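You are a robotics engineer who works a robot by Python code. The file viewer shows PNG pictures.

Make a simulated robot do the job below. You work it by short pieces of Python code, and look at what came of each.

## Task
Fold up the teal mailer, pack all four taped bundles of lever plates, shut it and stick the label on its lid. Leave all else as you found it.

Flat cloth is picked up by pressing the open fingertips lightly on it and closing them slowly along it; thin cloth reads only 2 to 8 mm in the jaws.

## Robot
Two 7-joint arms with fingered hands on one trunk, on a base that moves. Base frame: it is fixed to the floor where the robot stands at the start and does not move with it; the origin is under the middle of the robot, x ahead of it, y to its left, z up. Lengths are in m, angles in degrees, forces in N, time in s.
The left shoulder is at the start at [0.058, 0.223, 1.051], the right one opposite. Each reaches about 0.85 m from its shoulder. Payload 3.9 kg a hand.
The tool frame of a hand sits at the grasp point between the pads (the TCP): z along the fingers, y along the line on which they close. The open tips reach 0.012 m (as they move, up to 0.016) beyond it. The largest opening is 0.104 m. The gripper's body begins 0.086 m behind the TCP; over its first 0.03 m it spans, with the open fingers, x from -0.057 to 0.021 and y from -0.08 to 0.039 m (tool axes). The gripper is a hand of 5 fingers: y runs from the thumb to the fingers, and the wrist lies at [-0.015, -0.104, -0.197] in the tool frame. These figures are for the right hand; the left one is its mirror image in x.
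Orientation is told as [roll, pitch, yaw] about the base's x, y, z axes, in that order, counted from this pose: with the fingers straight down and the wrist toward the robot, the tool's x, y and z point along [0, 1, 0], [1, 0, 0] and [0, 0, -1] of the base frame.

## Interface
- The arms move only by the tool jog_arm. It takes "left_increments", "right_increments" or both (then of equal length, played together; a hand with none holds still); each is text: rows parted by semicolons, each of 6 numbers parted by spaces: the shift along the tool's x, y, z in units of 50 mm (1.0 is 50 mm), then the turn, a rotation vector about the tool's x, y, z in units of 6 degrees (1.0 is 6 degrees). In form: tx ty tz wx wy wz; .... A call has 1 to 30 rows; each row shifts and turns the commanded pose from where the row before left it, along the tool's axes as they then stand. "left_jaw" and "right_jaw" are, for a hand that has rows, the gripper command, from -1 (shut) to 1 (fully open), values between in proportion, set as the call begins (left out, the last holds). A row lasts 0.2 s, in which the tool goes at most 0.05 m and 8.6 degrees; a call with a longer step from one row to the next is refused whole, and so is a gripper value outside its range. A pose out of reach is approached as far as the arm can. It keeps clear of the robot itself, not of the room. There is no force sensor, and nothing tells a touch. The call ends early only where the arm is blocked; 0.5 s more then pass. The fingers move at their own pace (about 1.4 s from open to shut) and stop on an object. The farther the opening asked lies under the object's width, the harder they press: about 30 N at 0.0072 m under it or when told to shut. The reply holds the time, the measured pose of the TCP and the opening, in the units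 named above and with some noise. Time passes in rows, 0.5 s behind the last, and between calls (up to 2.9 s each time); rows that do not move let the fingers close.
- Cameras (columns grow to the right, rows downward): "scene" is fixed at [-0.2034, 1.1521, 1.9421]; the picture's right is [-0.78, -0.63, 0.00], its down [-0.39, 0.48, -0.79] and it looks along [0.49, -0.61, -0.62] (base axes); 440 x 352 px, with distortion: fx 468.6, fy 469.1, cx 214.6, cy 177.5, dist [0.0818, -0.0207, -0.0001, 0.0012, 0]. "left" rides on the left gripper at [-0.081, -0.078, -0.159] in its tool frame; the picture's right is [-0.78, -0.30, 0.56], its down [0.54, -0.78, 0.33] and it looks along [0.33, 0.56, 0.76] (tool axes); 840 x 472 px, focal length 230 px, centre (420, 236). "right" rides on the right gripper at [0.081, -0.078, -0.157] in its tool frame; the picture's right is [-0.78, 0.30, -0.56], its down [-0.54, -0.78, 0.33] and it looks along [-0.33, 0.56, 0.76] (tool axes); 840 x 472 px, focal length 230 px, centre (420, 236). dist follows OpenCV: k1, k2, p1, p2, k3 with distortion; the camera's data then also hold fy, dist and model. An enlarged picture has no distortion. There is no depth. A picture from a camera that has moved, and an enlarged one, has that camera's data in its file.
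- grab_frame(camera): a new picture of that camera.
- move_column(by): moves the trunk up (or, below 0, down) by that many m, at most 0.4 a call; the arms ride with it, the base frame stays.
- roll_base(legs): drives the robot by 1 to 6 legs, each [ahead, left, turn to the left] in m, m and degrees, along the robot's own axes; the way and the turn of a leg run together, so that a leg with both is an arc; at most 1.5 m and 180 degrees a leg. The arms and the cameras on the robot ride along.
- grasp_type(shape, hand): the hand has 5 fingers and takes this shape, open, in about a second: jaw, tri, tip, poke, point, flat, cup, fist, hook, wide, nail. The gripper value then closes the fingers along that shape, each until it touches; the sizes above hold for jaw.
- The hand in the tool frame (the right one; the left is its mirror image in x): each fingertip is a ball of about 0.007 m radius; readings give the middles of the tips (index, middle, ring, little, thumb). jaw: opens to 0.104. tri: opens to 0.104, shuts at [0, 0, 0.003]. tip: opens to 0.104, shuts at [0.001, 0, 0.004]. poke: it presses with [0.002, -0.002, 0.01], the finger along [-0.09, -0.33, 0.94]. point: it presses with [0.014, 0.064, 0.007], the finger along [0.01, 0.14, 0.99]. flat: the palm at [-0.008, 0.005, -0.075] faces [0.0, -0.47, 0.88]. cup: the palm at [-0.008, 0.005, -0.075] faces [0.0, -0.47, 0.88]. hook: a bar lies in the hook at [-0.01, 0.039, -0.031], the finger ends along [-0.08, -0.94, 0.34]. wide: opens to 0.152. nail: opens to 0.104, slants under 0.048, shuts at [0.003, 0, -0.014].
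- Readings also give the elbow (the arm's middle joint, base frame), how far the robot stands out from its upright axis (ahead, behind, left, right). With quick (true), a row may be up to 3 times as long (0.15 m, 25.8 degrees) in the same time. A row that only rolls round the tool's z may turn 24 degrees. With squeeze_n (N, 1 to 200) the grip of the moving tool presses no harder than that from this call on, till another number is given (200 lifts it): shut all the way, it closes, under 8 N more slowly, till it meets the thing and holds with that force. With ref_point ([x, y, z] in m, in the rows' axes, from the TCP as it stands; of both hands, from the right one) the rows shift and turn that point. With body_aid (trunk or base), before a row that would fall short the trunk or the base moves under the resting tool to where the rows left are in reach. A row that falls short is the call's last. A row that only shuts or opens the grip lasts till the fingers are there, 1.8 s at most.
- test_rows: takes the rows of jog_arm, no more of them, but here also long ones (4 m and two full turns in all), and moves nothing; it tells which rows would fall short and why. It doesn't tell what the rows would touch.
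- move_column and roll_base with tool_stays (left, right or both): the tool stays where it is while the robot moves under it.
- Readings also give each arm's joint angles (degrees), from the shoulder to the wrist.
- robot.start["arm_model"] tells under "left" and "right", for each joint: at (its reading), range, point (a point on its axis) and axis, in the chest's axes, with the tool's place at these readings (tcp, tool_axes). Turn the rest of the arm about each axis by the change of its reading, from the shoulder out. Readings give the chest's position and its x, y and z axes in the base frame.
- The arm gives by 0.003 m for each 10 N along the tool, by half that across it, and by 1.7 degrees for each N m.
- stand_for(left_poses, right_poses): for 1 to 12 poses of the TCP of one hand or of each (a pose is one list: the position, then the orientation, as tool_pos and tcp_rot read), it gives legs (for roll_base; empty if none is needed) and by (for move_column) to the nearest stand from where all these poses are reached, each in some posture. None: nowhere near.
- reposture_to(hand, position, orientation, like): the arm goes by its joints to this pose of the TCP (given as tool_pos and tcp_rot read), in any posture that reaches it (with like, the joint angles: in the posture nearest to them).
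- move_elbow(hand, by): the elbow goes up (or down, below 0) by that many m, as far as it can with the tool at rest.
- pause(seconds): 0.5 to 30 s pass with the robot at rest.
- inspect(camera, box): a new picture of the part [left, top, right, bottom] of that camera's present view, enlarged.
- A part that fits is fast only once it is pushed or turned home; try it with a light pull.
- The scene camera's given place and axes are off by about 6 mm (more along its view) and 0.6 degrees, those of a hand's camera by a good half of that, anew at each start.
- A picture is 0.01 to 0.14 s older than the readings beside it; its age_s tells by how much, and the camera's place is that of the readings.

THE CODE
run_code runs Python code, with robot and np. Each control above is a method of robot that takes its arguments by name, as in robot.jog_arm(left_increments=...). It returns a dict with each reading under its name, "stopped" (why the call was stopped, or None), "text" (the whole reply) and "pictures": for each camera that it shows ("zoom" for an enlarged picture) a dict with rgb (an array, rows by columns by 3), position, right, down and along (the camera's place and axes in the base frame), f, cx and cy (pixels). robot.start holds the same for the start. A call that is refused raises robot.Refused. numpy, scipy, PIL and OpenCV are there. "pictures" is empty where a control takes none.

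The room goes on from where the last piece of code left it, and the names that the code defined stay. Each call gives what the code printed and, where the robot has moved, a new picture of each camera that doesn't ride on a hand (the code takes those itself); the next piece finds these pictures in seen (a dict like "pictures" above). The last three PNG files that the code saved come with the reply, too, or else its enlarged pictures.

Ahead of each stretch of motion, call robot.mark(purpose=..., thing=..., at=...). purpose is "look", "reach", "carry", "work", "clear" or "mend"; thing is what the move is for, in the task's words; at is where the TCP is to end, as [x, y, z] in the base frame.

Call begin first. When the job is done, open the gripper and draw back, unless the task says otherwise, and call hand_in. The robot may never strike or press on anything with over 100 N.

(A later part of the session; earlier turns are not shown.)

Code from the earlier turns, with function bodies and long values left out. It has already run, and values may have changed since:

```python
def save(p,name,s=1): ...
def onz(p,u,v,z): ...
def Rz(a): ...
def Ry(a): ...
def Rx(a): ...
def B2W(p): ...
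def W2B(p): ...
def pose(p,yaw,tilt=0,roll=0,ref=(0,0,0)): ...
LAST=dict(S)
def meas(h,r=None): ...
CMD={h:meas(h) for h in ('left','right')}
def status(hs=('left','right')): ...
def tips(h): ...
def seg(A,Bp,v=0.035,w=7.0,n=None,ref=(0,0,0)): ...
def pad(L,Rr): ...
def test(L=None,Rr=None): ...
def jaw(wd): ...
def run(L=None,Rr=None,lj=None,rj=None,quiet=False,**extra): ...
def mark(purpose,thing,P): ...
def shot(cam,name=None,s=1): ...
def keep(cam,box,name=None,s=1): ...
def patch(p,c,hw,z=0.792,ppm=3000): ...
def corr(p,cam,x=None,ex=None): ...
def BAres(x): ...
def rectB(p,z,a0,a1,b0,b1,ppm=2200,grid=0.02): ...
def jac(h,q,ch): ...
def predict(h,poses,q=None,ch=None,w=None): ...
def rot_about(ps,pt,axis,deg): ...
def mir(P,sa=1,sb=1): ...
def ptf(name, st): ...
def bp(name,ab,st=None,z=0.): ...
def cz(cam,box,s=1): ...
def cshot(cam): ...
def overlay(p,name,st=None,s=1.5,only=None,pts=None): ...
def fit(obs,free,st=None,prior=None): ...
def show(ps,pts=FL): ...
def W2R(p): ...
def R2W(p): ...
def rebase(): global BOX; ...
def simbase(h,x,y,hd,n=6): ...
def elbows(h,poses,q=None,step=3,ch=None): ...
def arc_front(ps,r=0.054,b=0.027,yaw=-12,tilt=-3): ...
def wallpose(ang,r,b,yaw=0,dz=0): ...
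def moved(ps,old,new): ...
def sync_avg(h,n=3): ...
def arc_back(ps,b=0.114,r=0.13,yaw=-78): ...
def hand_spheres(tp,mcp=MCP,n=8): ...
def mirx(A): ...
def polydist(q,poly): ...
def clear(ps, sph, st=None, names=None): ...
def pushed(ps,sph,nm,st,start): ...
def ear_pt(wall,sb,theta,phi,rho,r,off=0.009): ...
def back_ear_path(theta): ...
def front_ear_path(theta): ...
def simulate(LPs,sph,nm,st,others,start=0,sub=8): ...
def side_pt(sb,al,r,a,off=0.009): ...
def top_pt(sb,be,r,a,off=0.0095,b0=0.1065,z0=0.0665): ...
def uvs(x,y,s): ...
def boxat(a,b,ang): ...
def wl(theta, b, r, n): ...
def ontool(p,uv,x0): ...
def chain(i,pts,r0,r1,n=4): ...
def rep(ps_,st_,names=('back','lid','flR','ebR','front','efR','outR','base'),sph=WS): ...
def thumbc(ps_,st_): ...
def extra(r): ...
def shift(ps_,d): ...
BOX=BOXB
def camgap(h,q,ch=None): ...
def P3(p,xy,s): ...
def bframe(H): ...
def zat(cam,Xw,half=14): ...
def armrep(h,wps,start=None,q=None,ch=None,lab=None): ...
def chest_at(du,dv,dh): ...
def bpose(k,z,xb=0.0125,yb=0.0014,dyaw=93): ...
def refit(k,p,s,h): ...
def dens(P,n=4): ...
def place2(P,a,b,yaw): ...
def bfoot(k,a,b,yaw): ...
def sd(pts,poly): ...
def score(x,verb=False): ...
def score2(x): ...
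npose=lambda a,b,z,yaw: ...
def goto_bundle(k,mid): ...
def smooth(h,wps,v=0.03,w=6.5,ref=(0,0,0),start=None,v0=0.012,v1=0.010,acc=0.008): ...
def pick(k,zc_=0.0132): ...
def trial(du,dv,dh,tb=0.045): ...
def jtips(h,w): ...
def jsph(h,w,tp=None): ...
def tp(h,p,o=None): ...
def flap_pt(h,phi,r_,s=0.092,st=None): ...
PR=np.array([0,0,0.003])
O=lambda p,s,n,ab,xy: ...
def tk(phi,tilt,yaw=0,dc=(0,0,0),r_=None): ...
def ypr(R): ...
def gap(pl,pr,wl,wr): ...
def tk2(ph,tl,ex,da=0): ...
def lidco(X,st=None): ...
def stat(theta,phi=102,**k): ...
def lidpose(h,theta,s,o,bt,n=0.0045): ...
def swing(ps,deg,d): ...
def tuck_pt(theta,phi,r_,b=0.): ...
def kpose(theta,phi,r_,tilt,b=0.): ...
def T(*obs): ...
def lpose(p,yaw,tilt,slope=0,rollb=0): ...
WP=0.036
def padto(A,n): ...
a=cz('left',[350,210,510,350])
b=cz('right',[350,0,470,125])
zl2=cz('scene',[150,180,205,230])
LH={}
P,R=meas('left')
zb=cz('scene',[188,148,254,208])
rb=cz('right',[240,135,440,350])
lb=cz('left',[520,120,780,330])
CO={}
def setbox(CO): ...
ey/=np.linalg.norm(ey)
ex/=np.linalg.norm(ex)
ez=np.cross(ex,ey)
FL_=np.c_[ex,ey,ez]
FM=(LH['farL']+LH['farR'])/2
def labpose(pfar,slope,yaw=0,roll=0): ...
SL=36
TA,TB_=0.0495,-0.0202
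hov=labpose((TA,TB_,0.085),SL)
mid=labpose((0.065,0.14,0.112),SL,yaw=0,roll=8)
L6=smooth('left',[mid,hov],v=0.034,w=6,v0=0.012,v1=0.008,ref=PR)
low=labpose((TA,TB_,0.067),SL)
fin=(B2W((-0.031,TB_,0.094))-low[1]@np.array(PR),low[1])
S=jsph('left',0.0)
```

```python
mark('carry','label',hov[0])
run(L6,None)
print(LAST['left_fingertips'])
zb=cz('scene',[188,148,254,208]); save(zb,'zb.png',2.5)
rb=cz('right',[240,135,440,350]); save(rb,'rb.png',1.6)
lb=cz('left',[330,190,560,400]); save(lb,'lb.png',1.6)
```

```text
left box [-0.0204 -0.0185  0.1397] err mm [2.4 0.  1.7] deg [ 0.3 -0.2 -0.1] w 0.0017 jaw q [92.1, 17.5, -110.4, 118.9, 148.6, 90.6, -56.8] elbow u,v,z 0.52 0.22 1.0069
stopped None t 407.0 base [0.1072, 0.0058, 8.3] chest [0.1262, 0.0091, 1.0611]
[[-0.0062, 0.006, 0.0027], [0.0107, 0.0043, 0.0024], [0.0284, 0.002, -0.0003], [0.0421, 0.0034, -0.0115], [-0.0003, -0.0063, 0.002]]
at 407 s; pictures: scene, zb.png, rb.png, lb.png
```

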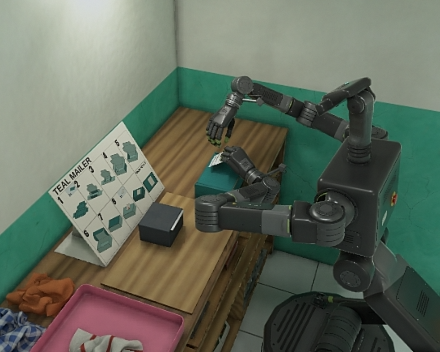

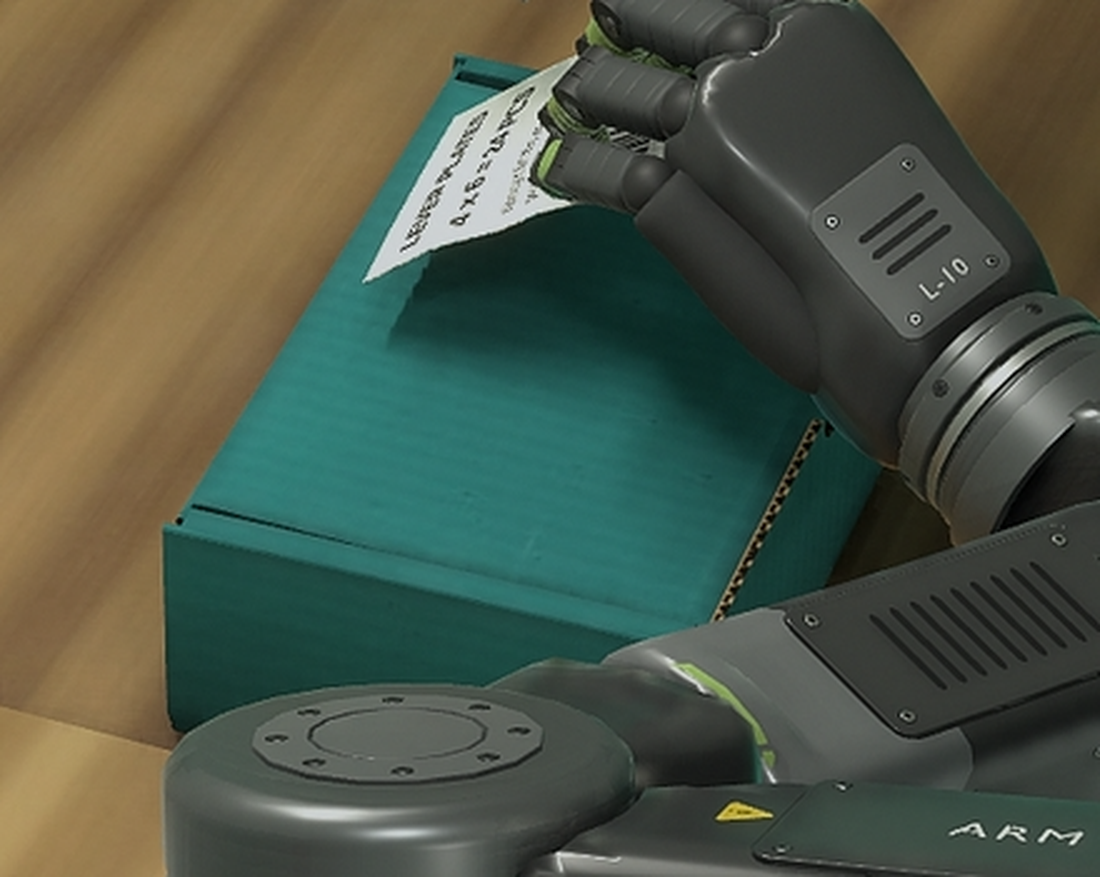

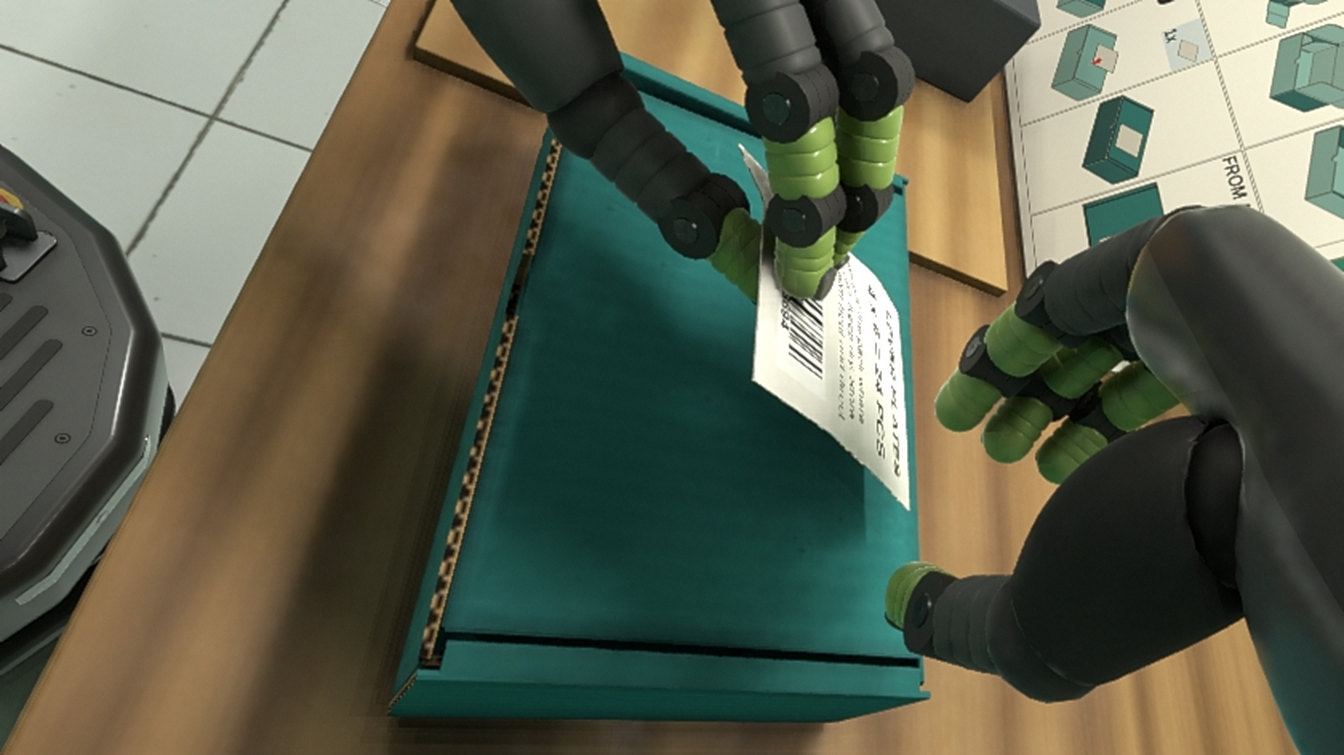

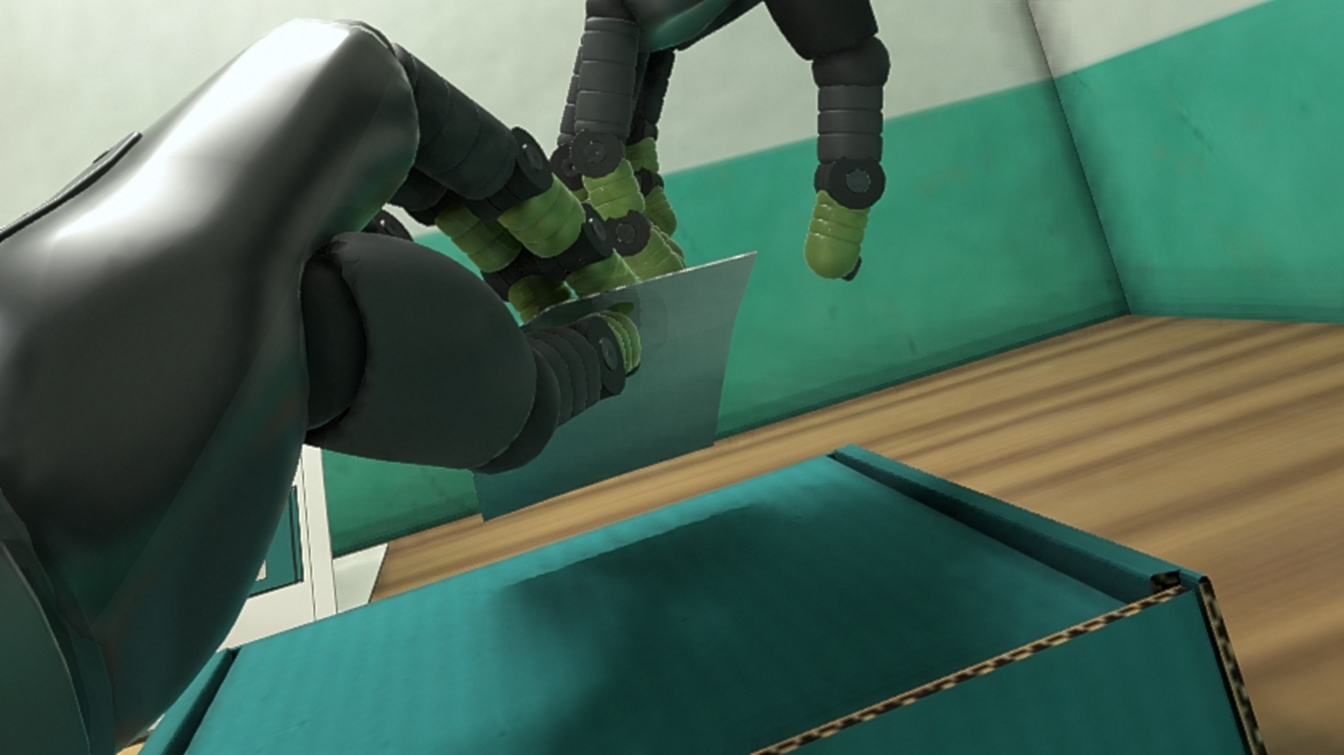

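```python
P,R=meas('left'); LW={}
for k,o in {'farR':[(zb,457,116,2.5),(rb,909,510,1.6),(lb,714,445,1.6)],'farL':[(zb,362,283,2.5),(rb,897,313,1.6),(lb,484,521,1.6)],
   'nearR':[(rb,752,379,1.6),(lb,756,253,1.6)],
   'boxBR':[(zb,455,57,2.5),(rb,931,693,1.6),(lb,850,444,1.6)],'boxFR':[(rb,416,672,1.6),(lb,1208,577,1.6)],'boxBL':[(zb,164,527,2.5),(rb,909,180,1.6)]}.items():
    X,e=T(*o); LW[k]=X; print(k,np.round(W2B(X),4),np.round(e,4),np.round(R.T@(X-P),4))
X,e=T((zb,362,283,2.5),(lb,484,521,1.6)); print('farL 2',np.round(W2B(X),4),e)
```

```text
farR [ 0.0514 -0.0563  0.0862] [0.0002 0.0005 0.0006] [ 0.0228 -0.0135  0.0935]
farL [0.0501 0.0196 0.085 ] [0.0004 0.0008 0.0009] [ 0.0832 -0.0152  0.0476]
nearR [-0.0284 -0.0576  0.1451] [0.0009 0.0009] [-0.037   0.001   0.0157]
boxBR [ 0.07   -0.1082  0.0676] [0.001  0.0002 0.0009] [-0.0037 -0.0213  0.1447]
boxFR [-0.071  -0.1085  0.0688] [0.0001 0.0001] [-0.0788 -0.0865  0.0447]
boxBL [0.0705 0.1085 0.066 ] [0.0002 0.0002] [ 0.1705 -0.0223  0.0159]
farL 2 [0.0501 0.02   0.0854] [0.0005, 0.0005]
at 407 s; pictures: none, as the robot has not moved
```

```python
low=labpose((TA-0.0015,TB_-0.002,0.0655),SL,yaw=-1)
gl=W2B(low[0]+low[1]@np.array(PR)); print(gl)
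fin=(B2W(gl+[-0.0075,0,-0.023])-low[1]@np.array(PR),low[1])
m1=(B2W(gl+[-0.0055,0,-0.012])-low[1]@np.array(PR),low[1])
L7=seg(CMD['left'],low,n=3)+seg(low,m1,n=2)+seg(m1,fin,n=2)
def rpress(a_,b_,z_,yaw=85,tilt=0,roll=0): return pose((a_,b_,z_),yaw,tilt,roll,ref=(0.003,0,0.0035))
rpre=rpress(0.041,-0.020,0.092); rdn=rpress(0.040,-0.020,0.0705)
R7=smooth('right',[rpress(0.039,-0.04,0.122,80,3),rpre],v=0.014,v0=0.008,v1=0.006)
n=max(len(L7),len(R7)); print(len(L7),len(R7)); L7=padto(L7,n); R7=[CMD['right']]*(n-len(R7))+R7
print([gap(x,y,0,WP) for x,y in zip(L7,R7)],gap(fin,rdn,0,WP))
print([np.round(W2B(rdn[0]+rdn[1]@np.array(t)),3).tolist() for t in jtips('right',WP)])
elbows('right',R7+[rdn],step=3)
test(L7+[fin],R7+[rdn])
```

```text
[-0.0222 -0.0211  0.1173]
7 7
[0.039, 0.038, 0.038, 0.038, 0.04, 0.039, 0.039] 0.036
[[0.039, 0.005, 0.07], [0.056, 0.004, 0.07], [0.072, 0.003, 0.074], [0.087, 0.002, 0.088], [0.041, -0.046, 0.071]]
r 0 [ 86.  32. -53.  75. 101. -83. -43.] elbow uvz 0.37 -0.46 1.0 wrist 0.63 -0.36 1.13
r 3 [ 89.  24. -57.  66. 100. -88. -51.] elbow uvz 0.4 -0.42 1.01 wrist 0.67 -0.32 1.11
r 6 [ 88.  21. -59.  64.  99. -88. -55.] elbow uvz 0.41 -0.4 1.0 wrist 0.68 -0.29 1.09
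r 7 [ 86.  21. -59.  65.  98. -86. -56.] elbow uvz 0.41 -0.41 0.99 wrist 0.67 -0.29 1.07
TEST: every row is in reach
at 407 s; pictures: scene
```

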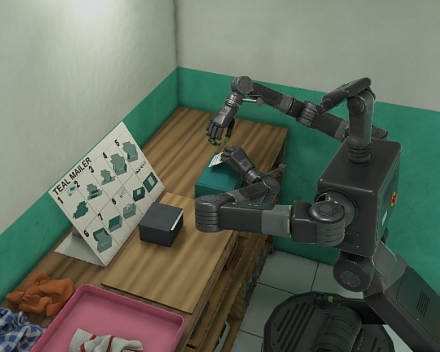

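```python
mark('carry','label',fin[0])
run(L7,R7)
print(tips('left'),tips('right'))
zb=cz('scene',[188,148,254,208]); save(zb,'zb.png',2.5)
rb=cz('right',[240,135,500,380]); save(rb,'rb.png',1.6)
lb=cz('left',[330,190,560,400]); save(lb,'lb.png',1.6)
```

```text
left box [-0.0295 -0.0172  0.0949] err mm [ 2.3  2.1 -0.6] deg [0.2 0.1 0.1] w 0.0017 jaw q [87.7, 16.3, -114.6, 116.0, 143.1, 91.6, -53.6] elbow u,v,z 0.52 0.21 0.9817
right box [ 0.0458 -0.0189  0.094 ] err mm [ 1.8  1.3 -1.5] deg [ 0.   0.2 -0.1] w 0.0336 jaw q [87.7, 20.8, -58.3, 64.7, 98.3, -88.3, -54.1] elbow u,v,z 0.41 -0.4 0.9996
stopped None t 409.4 base [0.1072, 0.0058, 8.3] chest [0.1264, 0.0095, 1.0611]
[[-0.0281 -0.0238  0.1009]
 [-0.02   -0.0102  0.0947]
 [-0.0135  0.0055  0.0887]
 [-0.0133  0.0232  0.0902]
 [-0.0313 -0.0186  0.0887]] [[ 0.0422  0.006   0.0904]
 [ 0.0584  0.0048  0.0895]
 [ 0.0748  0.0049  0.0929]
 [ 0.0896  0.0033  0.1067]
 [ 0.0426 -0.0448  0.0915]]
at 409 s; pictures: scene, zb.png, rb.png, lb.png
```

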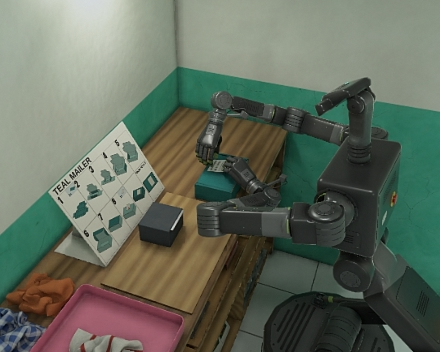

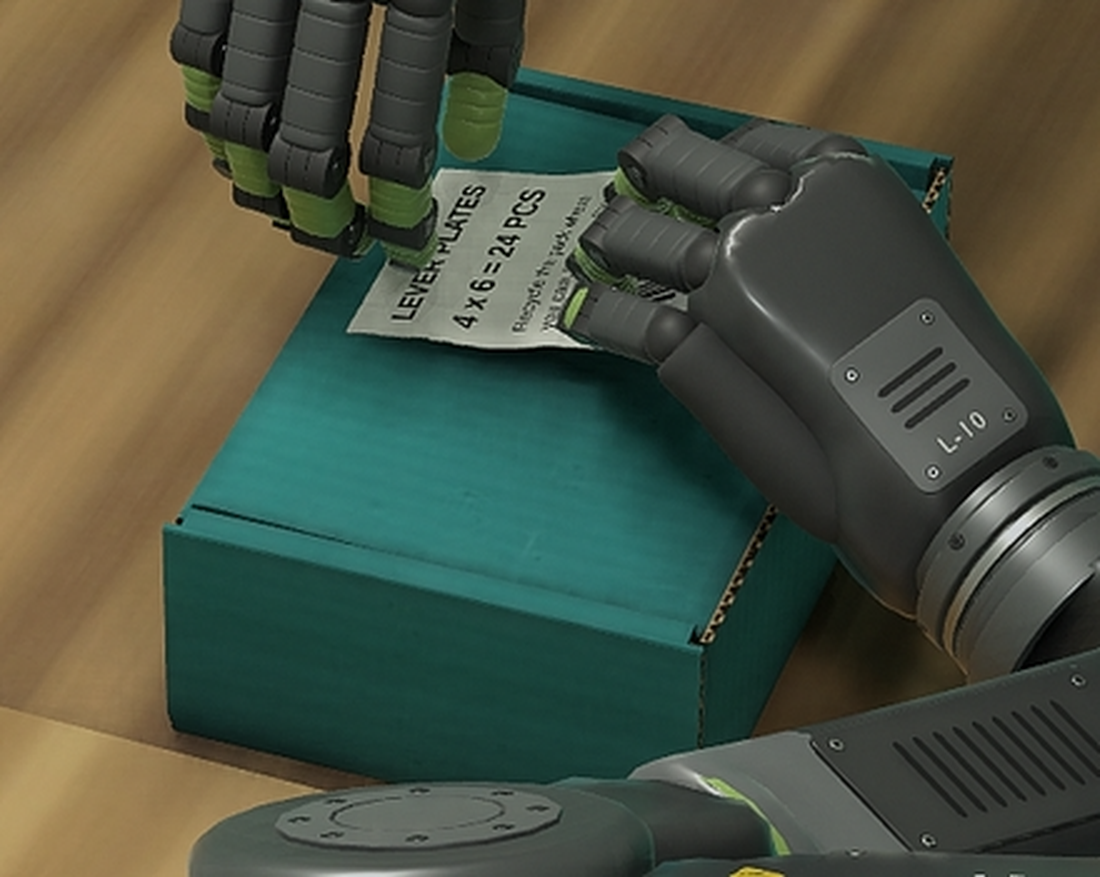

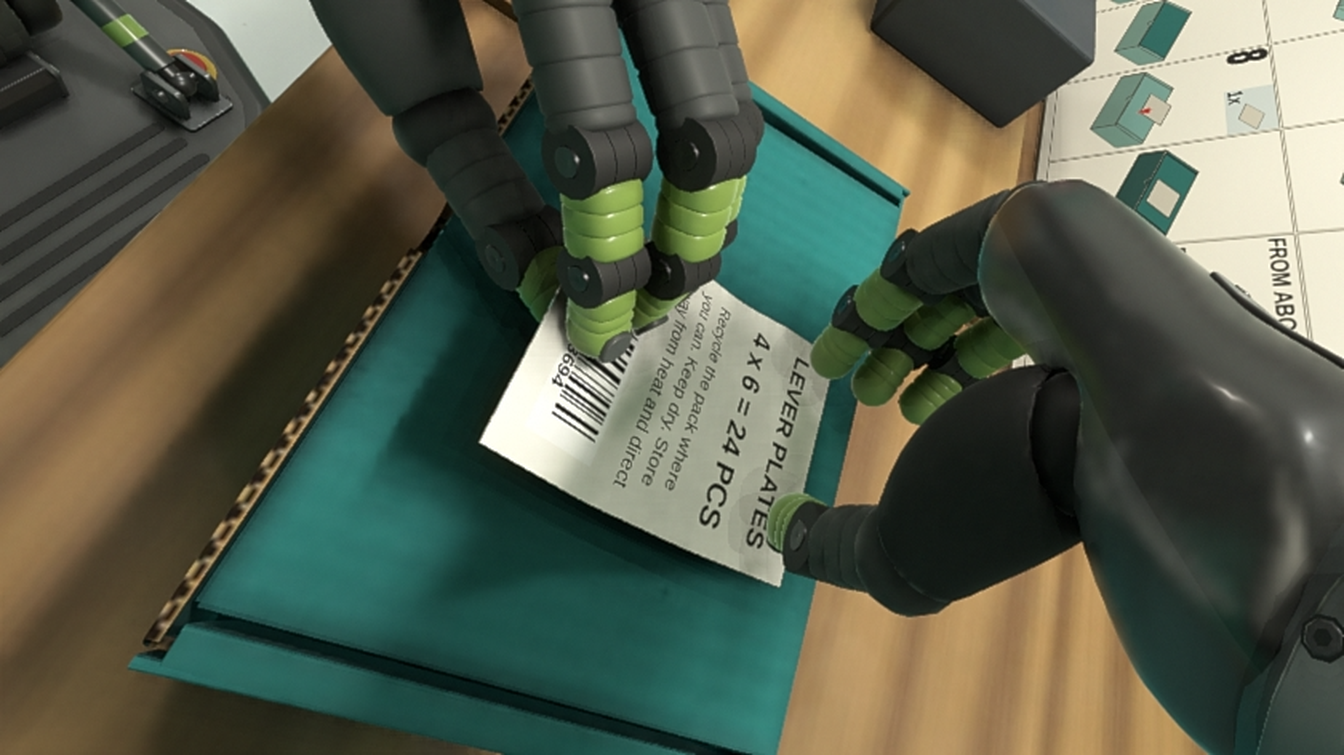

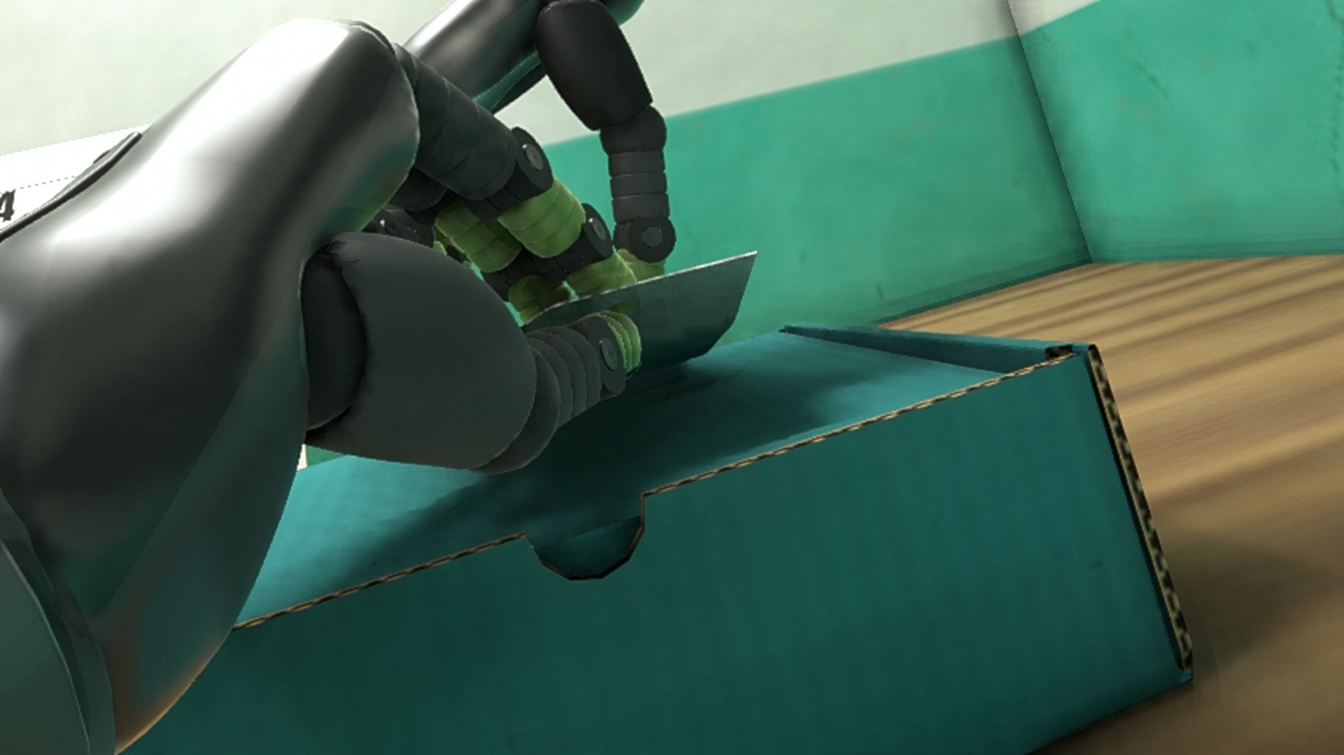

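```python
for nm,(p_,x,y,s) in {'farL scene':(zb,346,332,2.5),'farR scene':(zb,438,168,2.5),'farR right':(rb,780,587,1.6)}.items():
    print(nm,np.round(W2B(onz(p_,*uvs(x,y,s),0.8+0.067)),4))
for k,o in {'farR':[(zb,438,168,2.5),(rb,780,587,1.6)],'nearR':[(rb,479,443,1.6),(lb,756,253,1.6)],
   'boxFR':[(rb,129,668,1.6),(lb,1093,346,1.6),(zb,953,158,2.5)],'boxBL':[(zb,164,527,2.5),(rb,910,193,1.6)]}.items():
    X,e=T(*o); print(k,np.round(W2B(X),4),np.round(e,4))
```

```text
farL scene [0.0549 0.019  0.067 ]
farR scene [ 0.0568 -0.0572  0.067 ]
farR right [ 0.0553 -0.056   0.067 ]
farR [ 0.0558 -0.0561  0.0675] [0.0007 0.0007]
nearR [-0.0376 -0.0571  0.1012] [0.0005 0.0005]
boxFR [-0.0708 -0.1088  0.0672] [0.0002 0.0002 0.0003]
boxBL [0.0698 0.1089 0.066 ] [0.0004 0.0004]
at 409 s; pictures: none, as the robot has not moved
```

```python
fin2=shift(CMD['left'],(-0.0065,-0.002,-0.002))
rdn=rpress(0.038,-0.0215,0.0715)
L8=seg(CMD['left'],fin2,n=1); R8=[CMD['right']]+seg(CMD['right'],rpress(0.038,-0.0215,0.080),n=2)+seg(rpress(0.038,-0.0215,0.080),rdn,n=2)
L8=padto(L8,len(R8))
mark('work','label',rdn[0])
run(L8,R8)
print(tips('left'),tips('right'))
zb=cz('scene',[188,148,254,208]); save(zb,'zb.png',2.5)
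rb=cz('right',[240,135,500,380]); save(rb,'rb.png',1.6)
lb=cz('left',[330,190,560,400]); save(lb,'lb.png',1.6)
```

```text
left box [-0.0358 -0.0212  0.0936] err mm [2.5 0.1 0.1] deg [0.3 0.  0.3] w 0.0006 jaw q [86.9, 15.4, -114.7, 116.0, 142.7, 92.6, -54.3] elbow u,v,z 0.51 0.2 0.977
right box [ 0.0417 -0.0219  0.0789] err mm [ 0.8 -0.1  3.9] deg [-0.1 -0.1 -0.2] w 0.0349 jaw q [85.8, 21.6, -58.3, 65.9, 97.5, -87.1, -54.7] elbow u,v,z 0.41 -0.41 0.9905
stopped None t 410.8 base [0.1073, 0.0058, 8.3] chest [0.1243, 0.009, 1.0611]
[[-0.0333 -0.0287  0.0989]
 [-0.0262 -0.0137  0.0945]
 [-0.0198  0.0005  0.0867]
 [-0.0197  0.0192  0.089 ]
 [-0.0375 -0.0227  0.0874]] [[ 0.0382  0.0031  0.0752]
 [ 0.0543  0.0019  0.0744]
 [ 0.0707  0.0019  0.0779]
 [ 0.0855  0.0003  0.0917]
 [ 0.0385 -0.0477  0.0764]]
at 411 s; pictures: scene, zb.png, rb.png, lb.png
```

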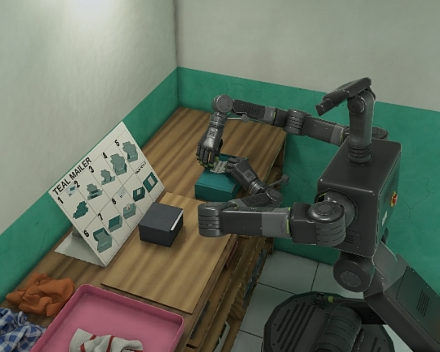

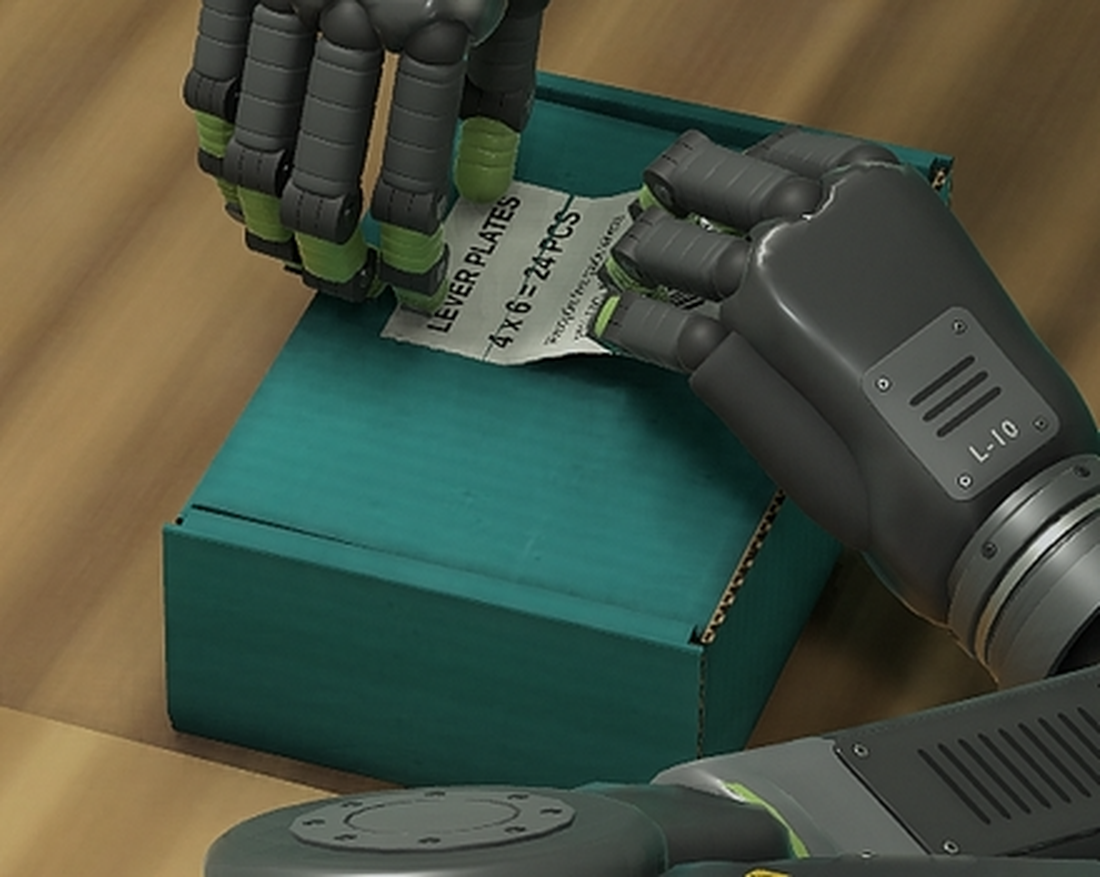

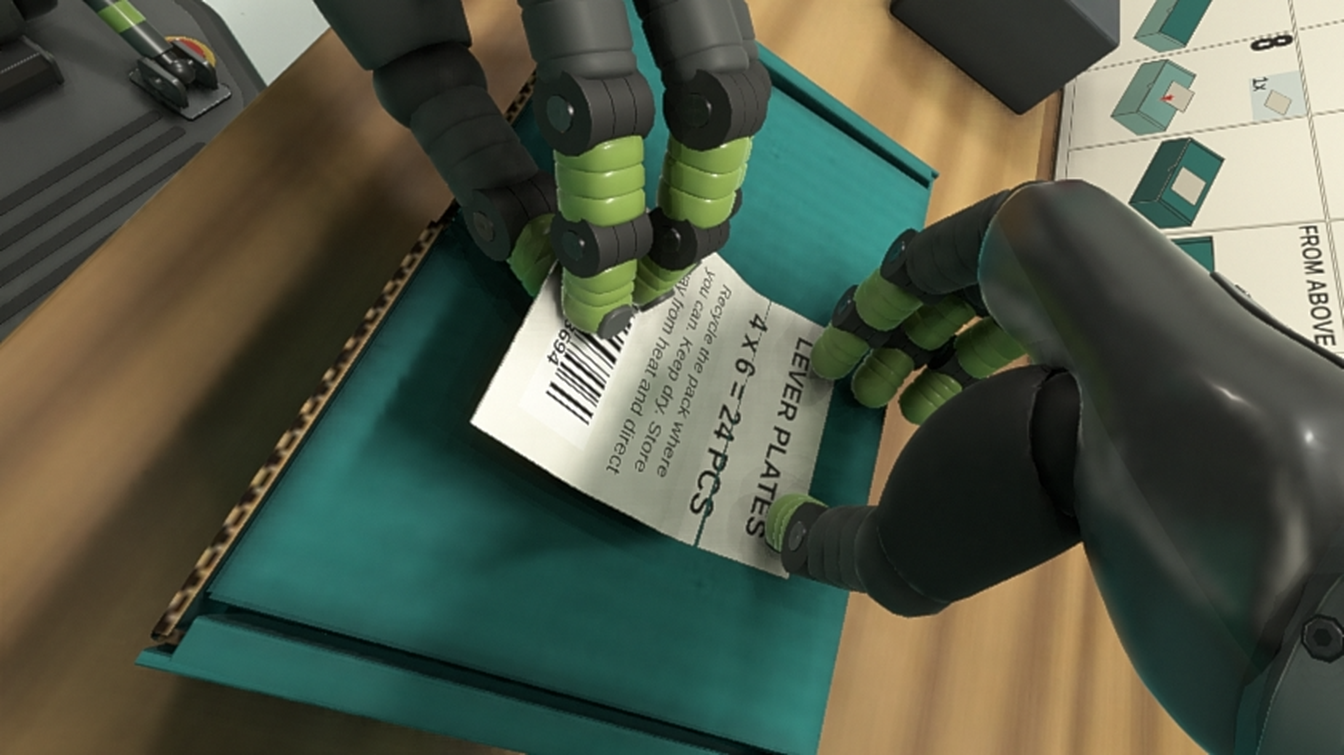

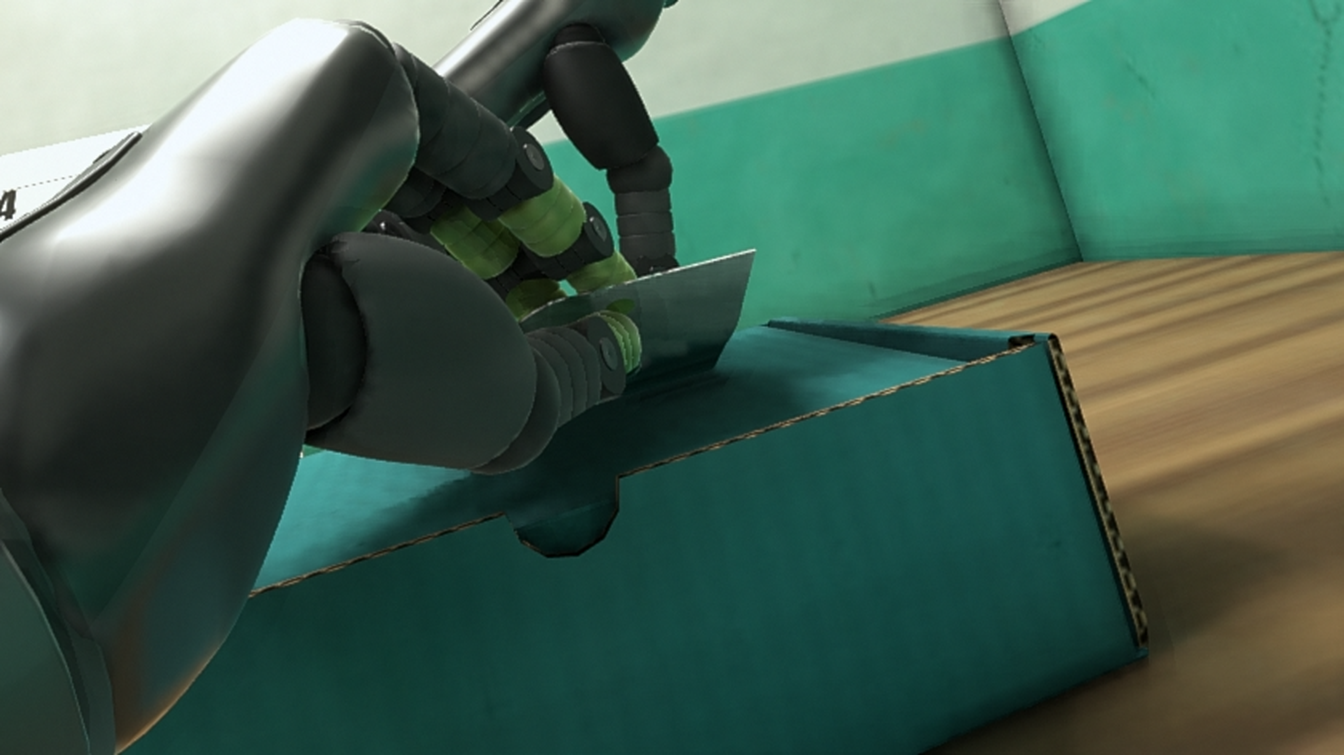

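```python
for nm,(p_,x,y,s) in {'farL scene':(zb,379,337,2.5),'farR right':(rb,787,578,1.6),'lineR':(rb,695,546,1.6),'lineL':(rb,772,300,1.6),'lineL scene':(zb,483,359,2.5),'lineR scene':(zb,573,195,2.5)}.items():
    print(nm,np.round(W2B(onz(p_,*uvs(x,y,s),0.8+0.0668)),4))
print(LAST['right_fingertips'])
o1=shift(CMD['left'],(-0.016,0.001,0.004)); o2=shift(CMD['left'],(-0.05,0.008,0.016))
L9=smooth('left',[o1,o2],v=0.016,v0=0.006,v1=0.014)
print(len(L9))
S=jsph('left',0.014)
for p_ in [CMD['left']]+L9:
    print(sorted([(round(float(W2B(p_[0]+p_[1]@c)[2]-r_),4),i,np.round(W2B(p_[0]+p_[1]@c),3).tolist()) for i,c,r_ in S if i==4])[:1])
park=pose((-0.11,0.15,0.165),-25,45,-12)
L10=smooth('left',[park],v=0.03,w=6,start=L9[-1],v0=0.014)
elbows('left',L9+L10,step=3)
test(L9+L10,None)
```

```text
farL scene [0.0463 0.0178 0.0668]
farR right [ 0.0469 -0.0595  0.0668]
lineR [ 0.0189 -0.0604  0.0668]
lineL [0.0179 0.0151 0.0668]
lineL scene [0.0179 0.0173 0.0668]
lineR scene [ 0.0192 -0.0583  0.0668]
[[0.0058, 0.0245, 0.0036], [-0.0104, 0.0248, 0.0045], [-0.0267, 0.0263, 0.001], [-0.0416, 0.026, -0.0128], [0.0009, -0.026, 0.0025]]
5
[(0.0701, 4, [-0.07, -0.009, 0.079])]
[(0.0712, 4, [-0.074, -0.009, 0.08])]
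[(0.074, 4, [-0.085, -0.008, 0.083])]
[(0.0778, 4, [-0.097, -0.006, 0.087])]
[(0.082, 4, [-0.109, -0.004, 0.091])]
[(0.0861, 4, [-0.12, -0.001, 0.095])]
l 0 [  87.   15. -115.  116.  143.   93.  -55.] elbow uvz 0.51 0.2 0.98 wrist 0.4 -0.06 0.87
l 3 [  86.   13. -115.  122.  142.   99.  -59.] elbow uvz 0.51 0.19 0.97 wrist 0.36 -0.06 0.88
l 6 [  89.   19. -114.  133.  146.  100.  -63.] elbow uvz 0.51 0.22 0.99 wrist 0.35 -0.02 0.92
l 9 [ 100.   37. -113.  150.  162.   92.  -68.] elbow uvz 0.49 0.32 1.05 wrist 0.34 0.07 0.98
l 12 [ 109.   51. -111.  158.  176.   81.  -72.] elbow uvz 0.45 0.39 1.09 wrist 0.34 0.12 1.03
TEST: left hand would fall short: row 9, 10, 11, 12, 13 (row 9: joint 4 at its end (1 is at the shoulder); short by 0.009 m and 1.0 degrees; the last pose is in reach with the trunk moved by 0.1 m; with body_aid the robot looks for a place from which the rows are in reach)
at 411 s; pictures: scene
```

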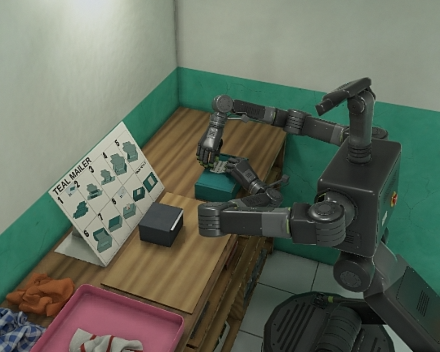

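```python
mark('clear','label',L9[-1][0])
run(L9,None,lj=jaw(0.014))
print(tips('left'),tips('right'))
zb=cz('scene',[188,148,254,208]); save(zb,'zb.png',2.5)
rb=cz('right',[240,135,500,380]); save(rb,'rb.png',1.6)
lb=cz('left',[330,190,560,400]); save(lb,'lb.png',1.6)
```

```text
left box [-0.085  -0.0148  0.1104] err mm [ 3.3 -1.5  0.9] deg [ 0.2 -0.   0.1] w 0.0143 jaw q [79.1, 15.9, -108.2, 124.2, 137.7, 96.0, -66.7] elbow u,v,z 0.5 0.21 0.9395
stopped None t 413.1 base [0.1072, 0.0058, 8.3] chest [0.1241, 0.0093, 1.0611]
[[-0.0785 -0.0221  0.1221]
 [-0.0699 -0.0083  0.1181]
 [-0.0629  0.0078  0.1154]
 [-0.0627  0.0265  0.1169]
 [-0.0903 -0.0166  0.0961]] [[ 0.0377 -0.0003  0.0765]
 [ 0.0551  0.0026  0.076 ]
 [ 0.0708  0.0038  0.0784]
 [ 0.0856  0.0021  0.0922]
 [ 0.0398 -0.0339  0.0778]]
at 413 s; pictures: scene, zb.png, rb.png, lb.png
```

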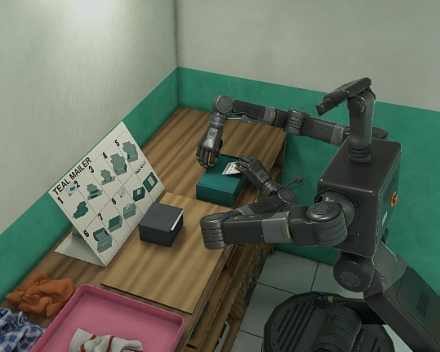

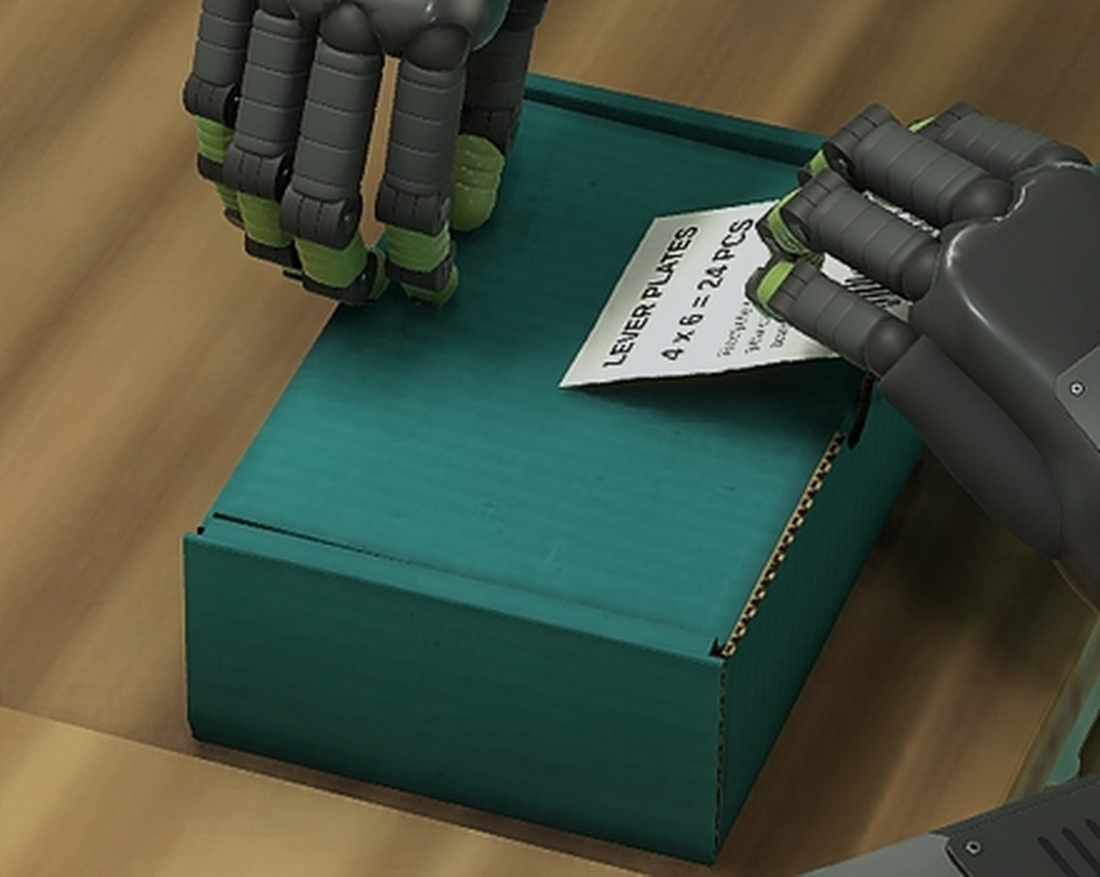

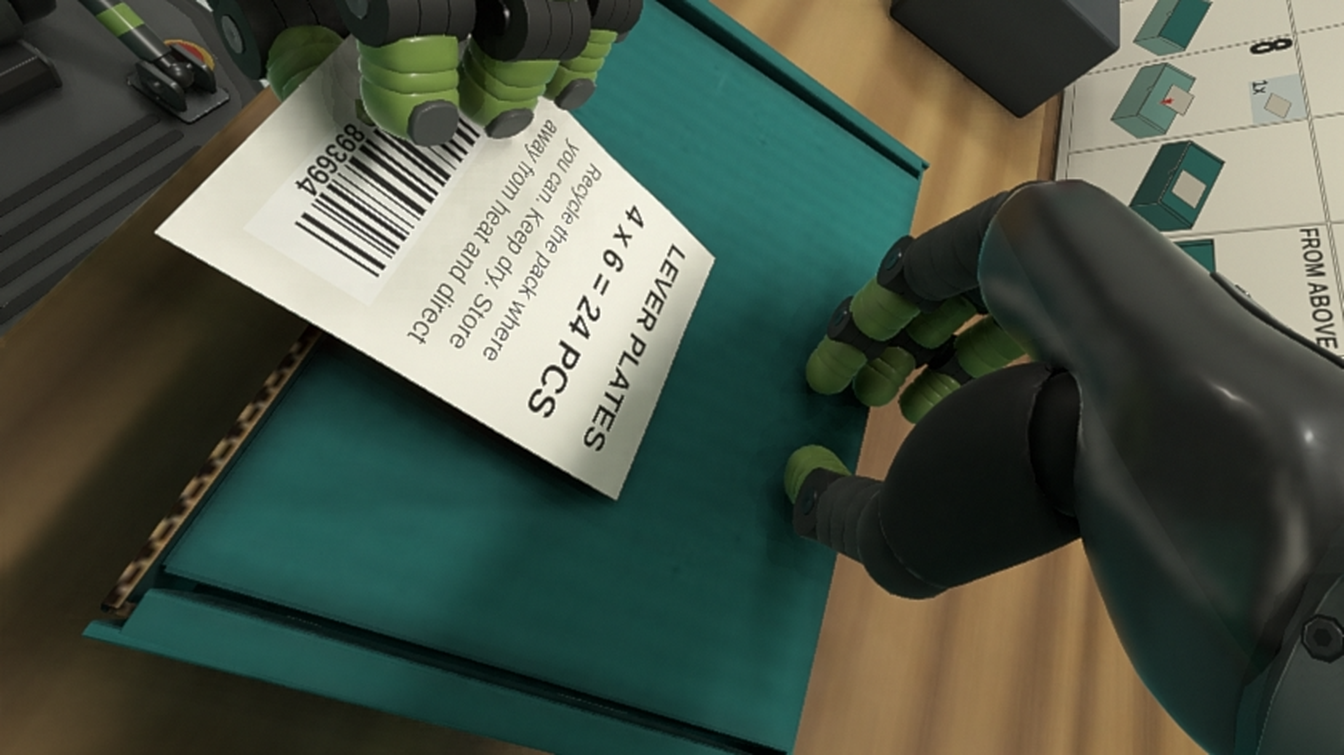

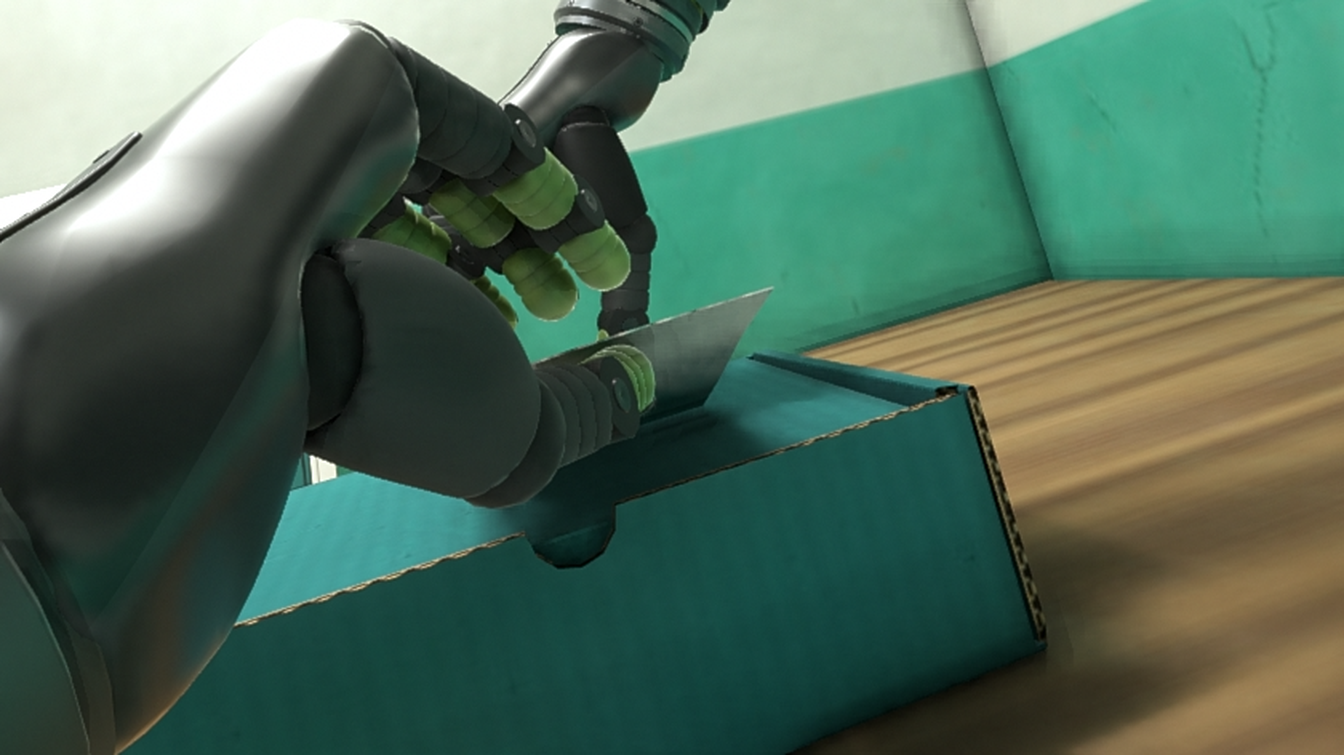

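```python
status()
print(LAST['right_fingertips'],LAST['left_fingertips'])
print(LAST['text'][:1500])
for k,o in {'farR':[(zb,654,218,2.5),(rb,617,499,1.6),(lb,703,405,1.6)],'farL':[(zb,559,386,2.5),(rb,716,259,1.6)],'nearR':[(rb,155,234,1.6),(lb,773,287,1.6)],
   'boxFR':[(rb,83,637,1.6),(lb,972,387,1.6)],'boxBL':[(zb,184,537,2.5),(rb,929,164,1.6)]}.items():
    X,e=T(*o); P,R=meas('left'); print(k,np.round(W2B(X),4),np.round(e,4),np.round(R.T@(X-P),4))
a=cz('left',[400,255,480,325]); save(a,'a.png',1.5)
b=cz('right',[170,90,330,230]); save(b,'b.png',1.5)
r=cshot('right'); save(r,'r.png',1.5)
```

```text
left box [-0.085  -0.0148  0.1104] err mm [ 3.3 -1.5  0.9] deg [ 0.2 -0.   0.1] w 0.0143 jaw q [79.1, 15.9, -108.2, 124.2, 137.7, 96.0, -66.7] elbow u,v,z 0.5 0.21 0.9395
right box [ 0.0419 -0.0201  0.0792] err mm [0.9 1.6 4.2] deg [ 0.3 -0.1  0. ] w 0.0314 jaw q [85.5, 21.6, -58.2, 65.8, 97.7, -87.0, -55.0] elbow u,v,z 0.41 -0.41 0.991
stopped None t 413.1 base [0.1072, 0.0058, 8.3] chest [0.1241, 0.0093, 1.0611]
[[0.0059, 0.0194, 0.0028], [-0.0111, 0.0238, 0.0033], [-0.0267, 0.0263, 0.001], [-0.0416, 0.026, -0.0128], [0.0009, -0.0139, 0.0013]] [[-0.0056, 0.0134, 0.0046], [0.0111, 0.0139, 0.0037], [0.0284, 0.0148, -0.0002], [0.043, 0.0161, -0.012], [-0.0002, -0.0151, 0.0028]]
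time_s: 413.1
left_tool_pos: [0.5679, -0.0103, 0.9104]
left_tcp_rot: [-37.1, -61.8, 18.8]
left_gripper_width: 0.0143
left_shape: jaw
left_fingertips: [[-0.0056, 0.0134, 0.0046], [0.0111, 0.0139, 0.0037], [0.0284, 0.0148, -0.0002], [0.043, 0.0161, -0.012], [-0.0002, -0.0151, 0.0028]]
left_joint angles: [79.1, 15.9, -108.2, 124.2, 137.7, 96.0, -66.7]
left_elbow: [0.4143, 0.3514, 0.9395]
right_tool_pos: [0.6895, 0.0266, 0.8792]
right_tcp_rot: [-0.1, -0.3, 104.3]
right_gripper_width: 0.0314
right_shape: jaw
right_fingertips: [[0.0059, 0.0194, 0.0028], [-0.0111, 0.0238, 0.0033], [-0.0267, 0.0263, 0.001], [-0.0416, 0.026, -0.0128], [0.0009, -0.0139, 0.0013]]
right_joint angles: [85.5, 21.6, -58.2, 65.8, 97.7, -87.0, -55.0]
right_elbow: [0.5109, -0.264, 0.991]
left joints allow a turn about the tool's z of: [180.0, -90.0]
trunk travel left (down, up): [-0.179, 0.213]
robot x, y, heading: [0.1072, 0.0058, 8.3]
stands out: [0.66, 0.422, 0.365, 0.408]
chest position: [0.1241, 0.0093, 1.0611]
chest axes: [[0.9765, 0.1411, -0.1631], [-0.143, 0.9897, 0.0001], [0.1615, 0.0232, 0.9866]]
farR [-0.0049 -0.0559  0.0669] [0.0006 0.0012 0.0014] [ 0.0229 -0.0003  0.0973]
farL [-0.0037  0.0203  0.066 ] [0.0001 0.0001] [ 0.0843 -0.0008  0.0521]
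nearR [-0.096  -0.0545  0.107 ] [0.0011 0.0011] [-0.0364 -0.008   0.0178]
boxFR [-0.0791 -0.1068  0.0669] [0.0011 0.0011] [-0.0574 -0.0352  0.0765]
boxBL [0.0636 0.1113 0.0664] [0.0004 0.0004] [0.1925 0.0309 0.0435]
at 413 s; pictures: a.png, b.png, r.png
```

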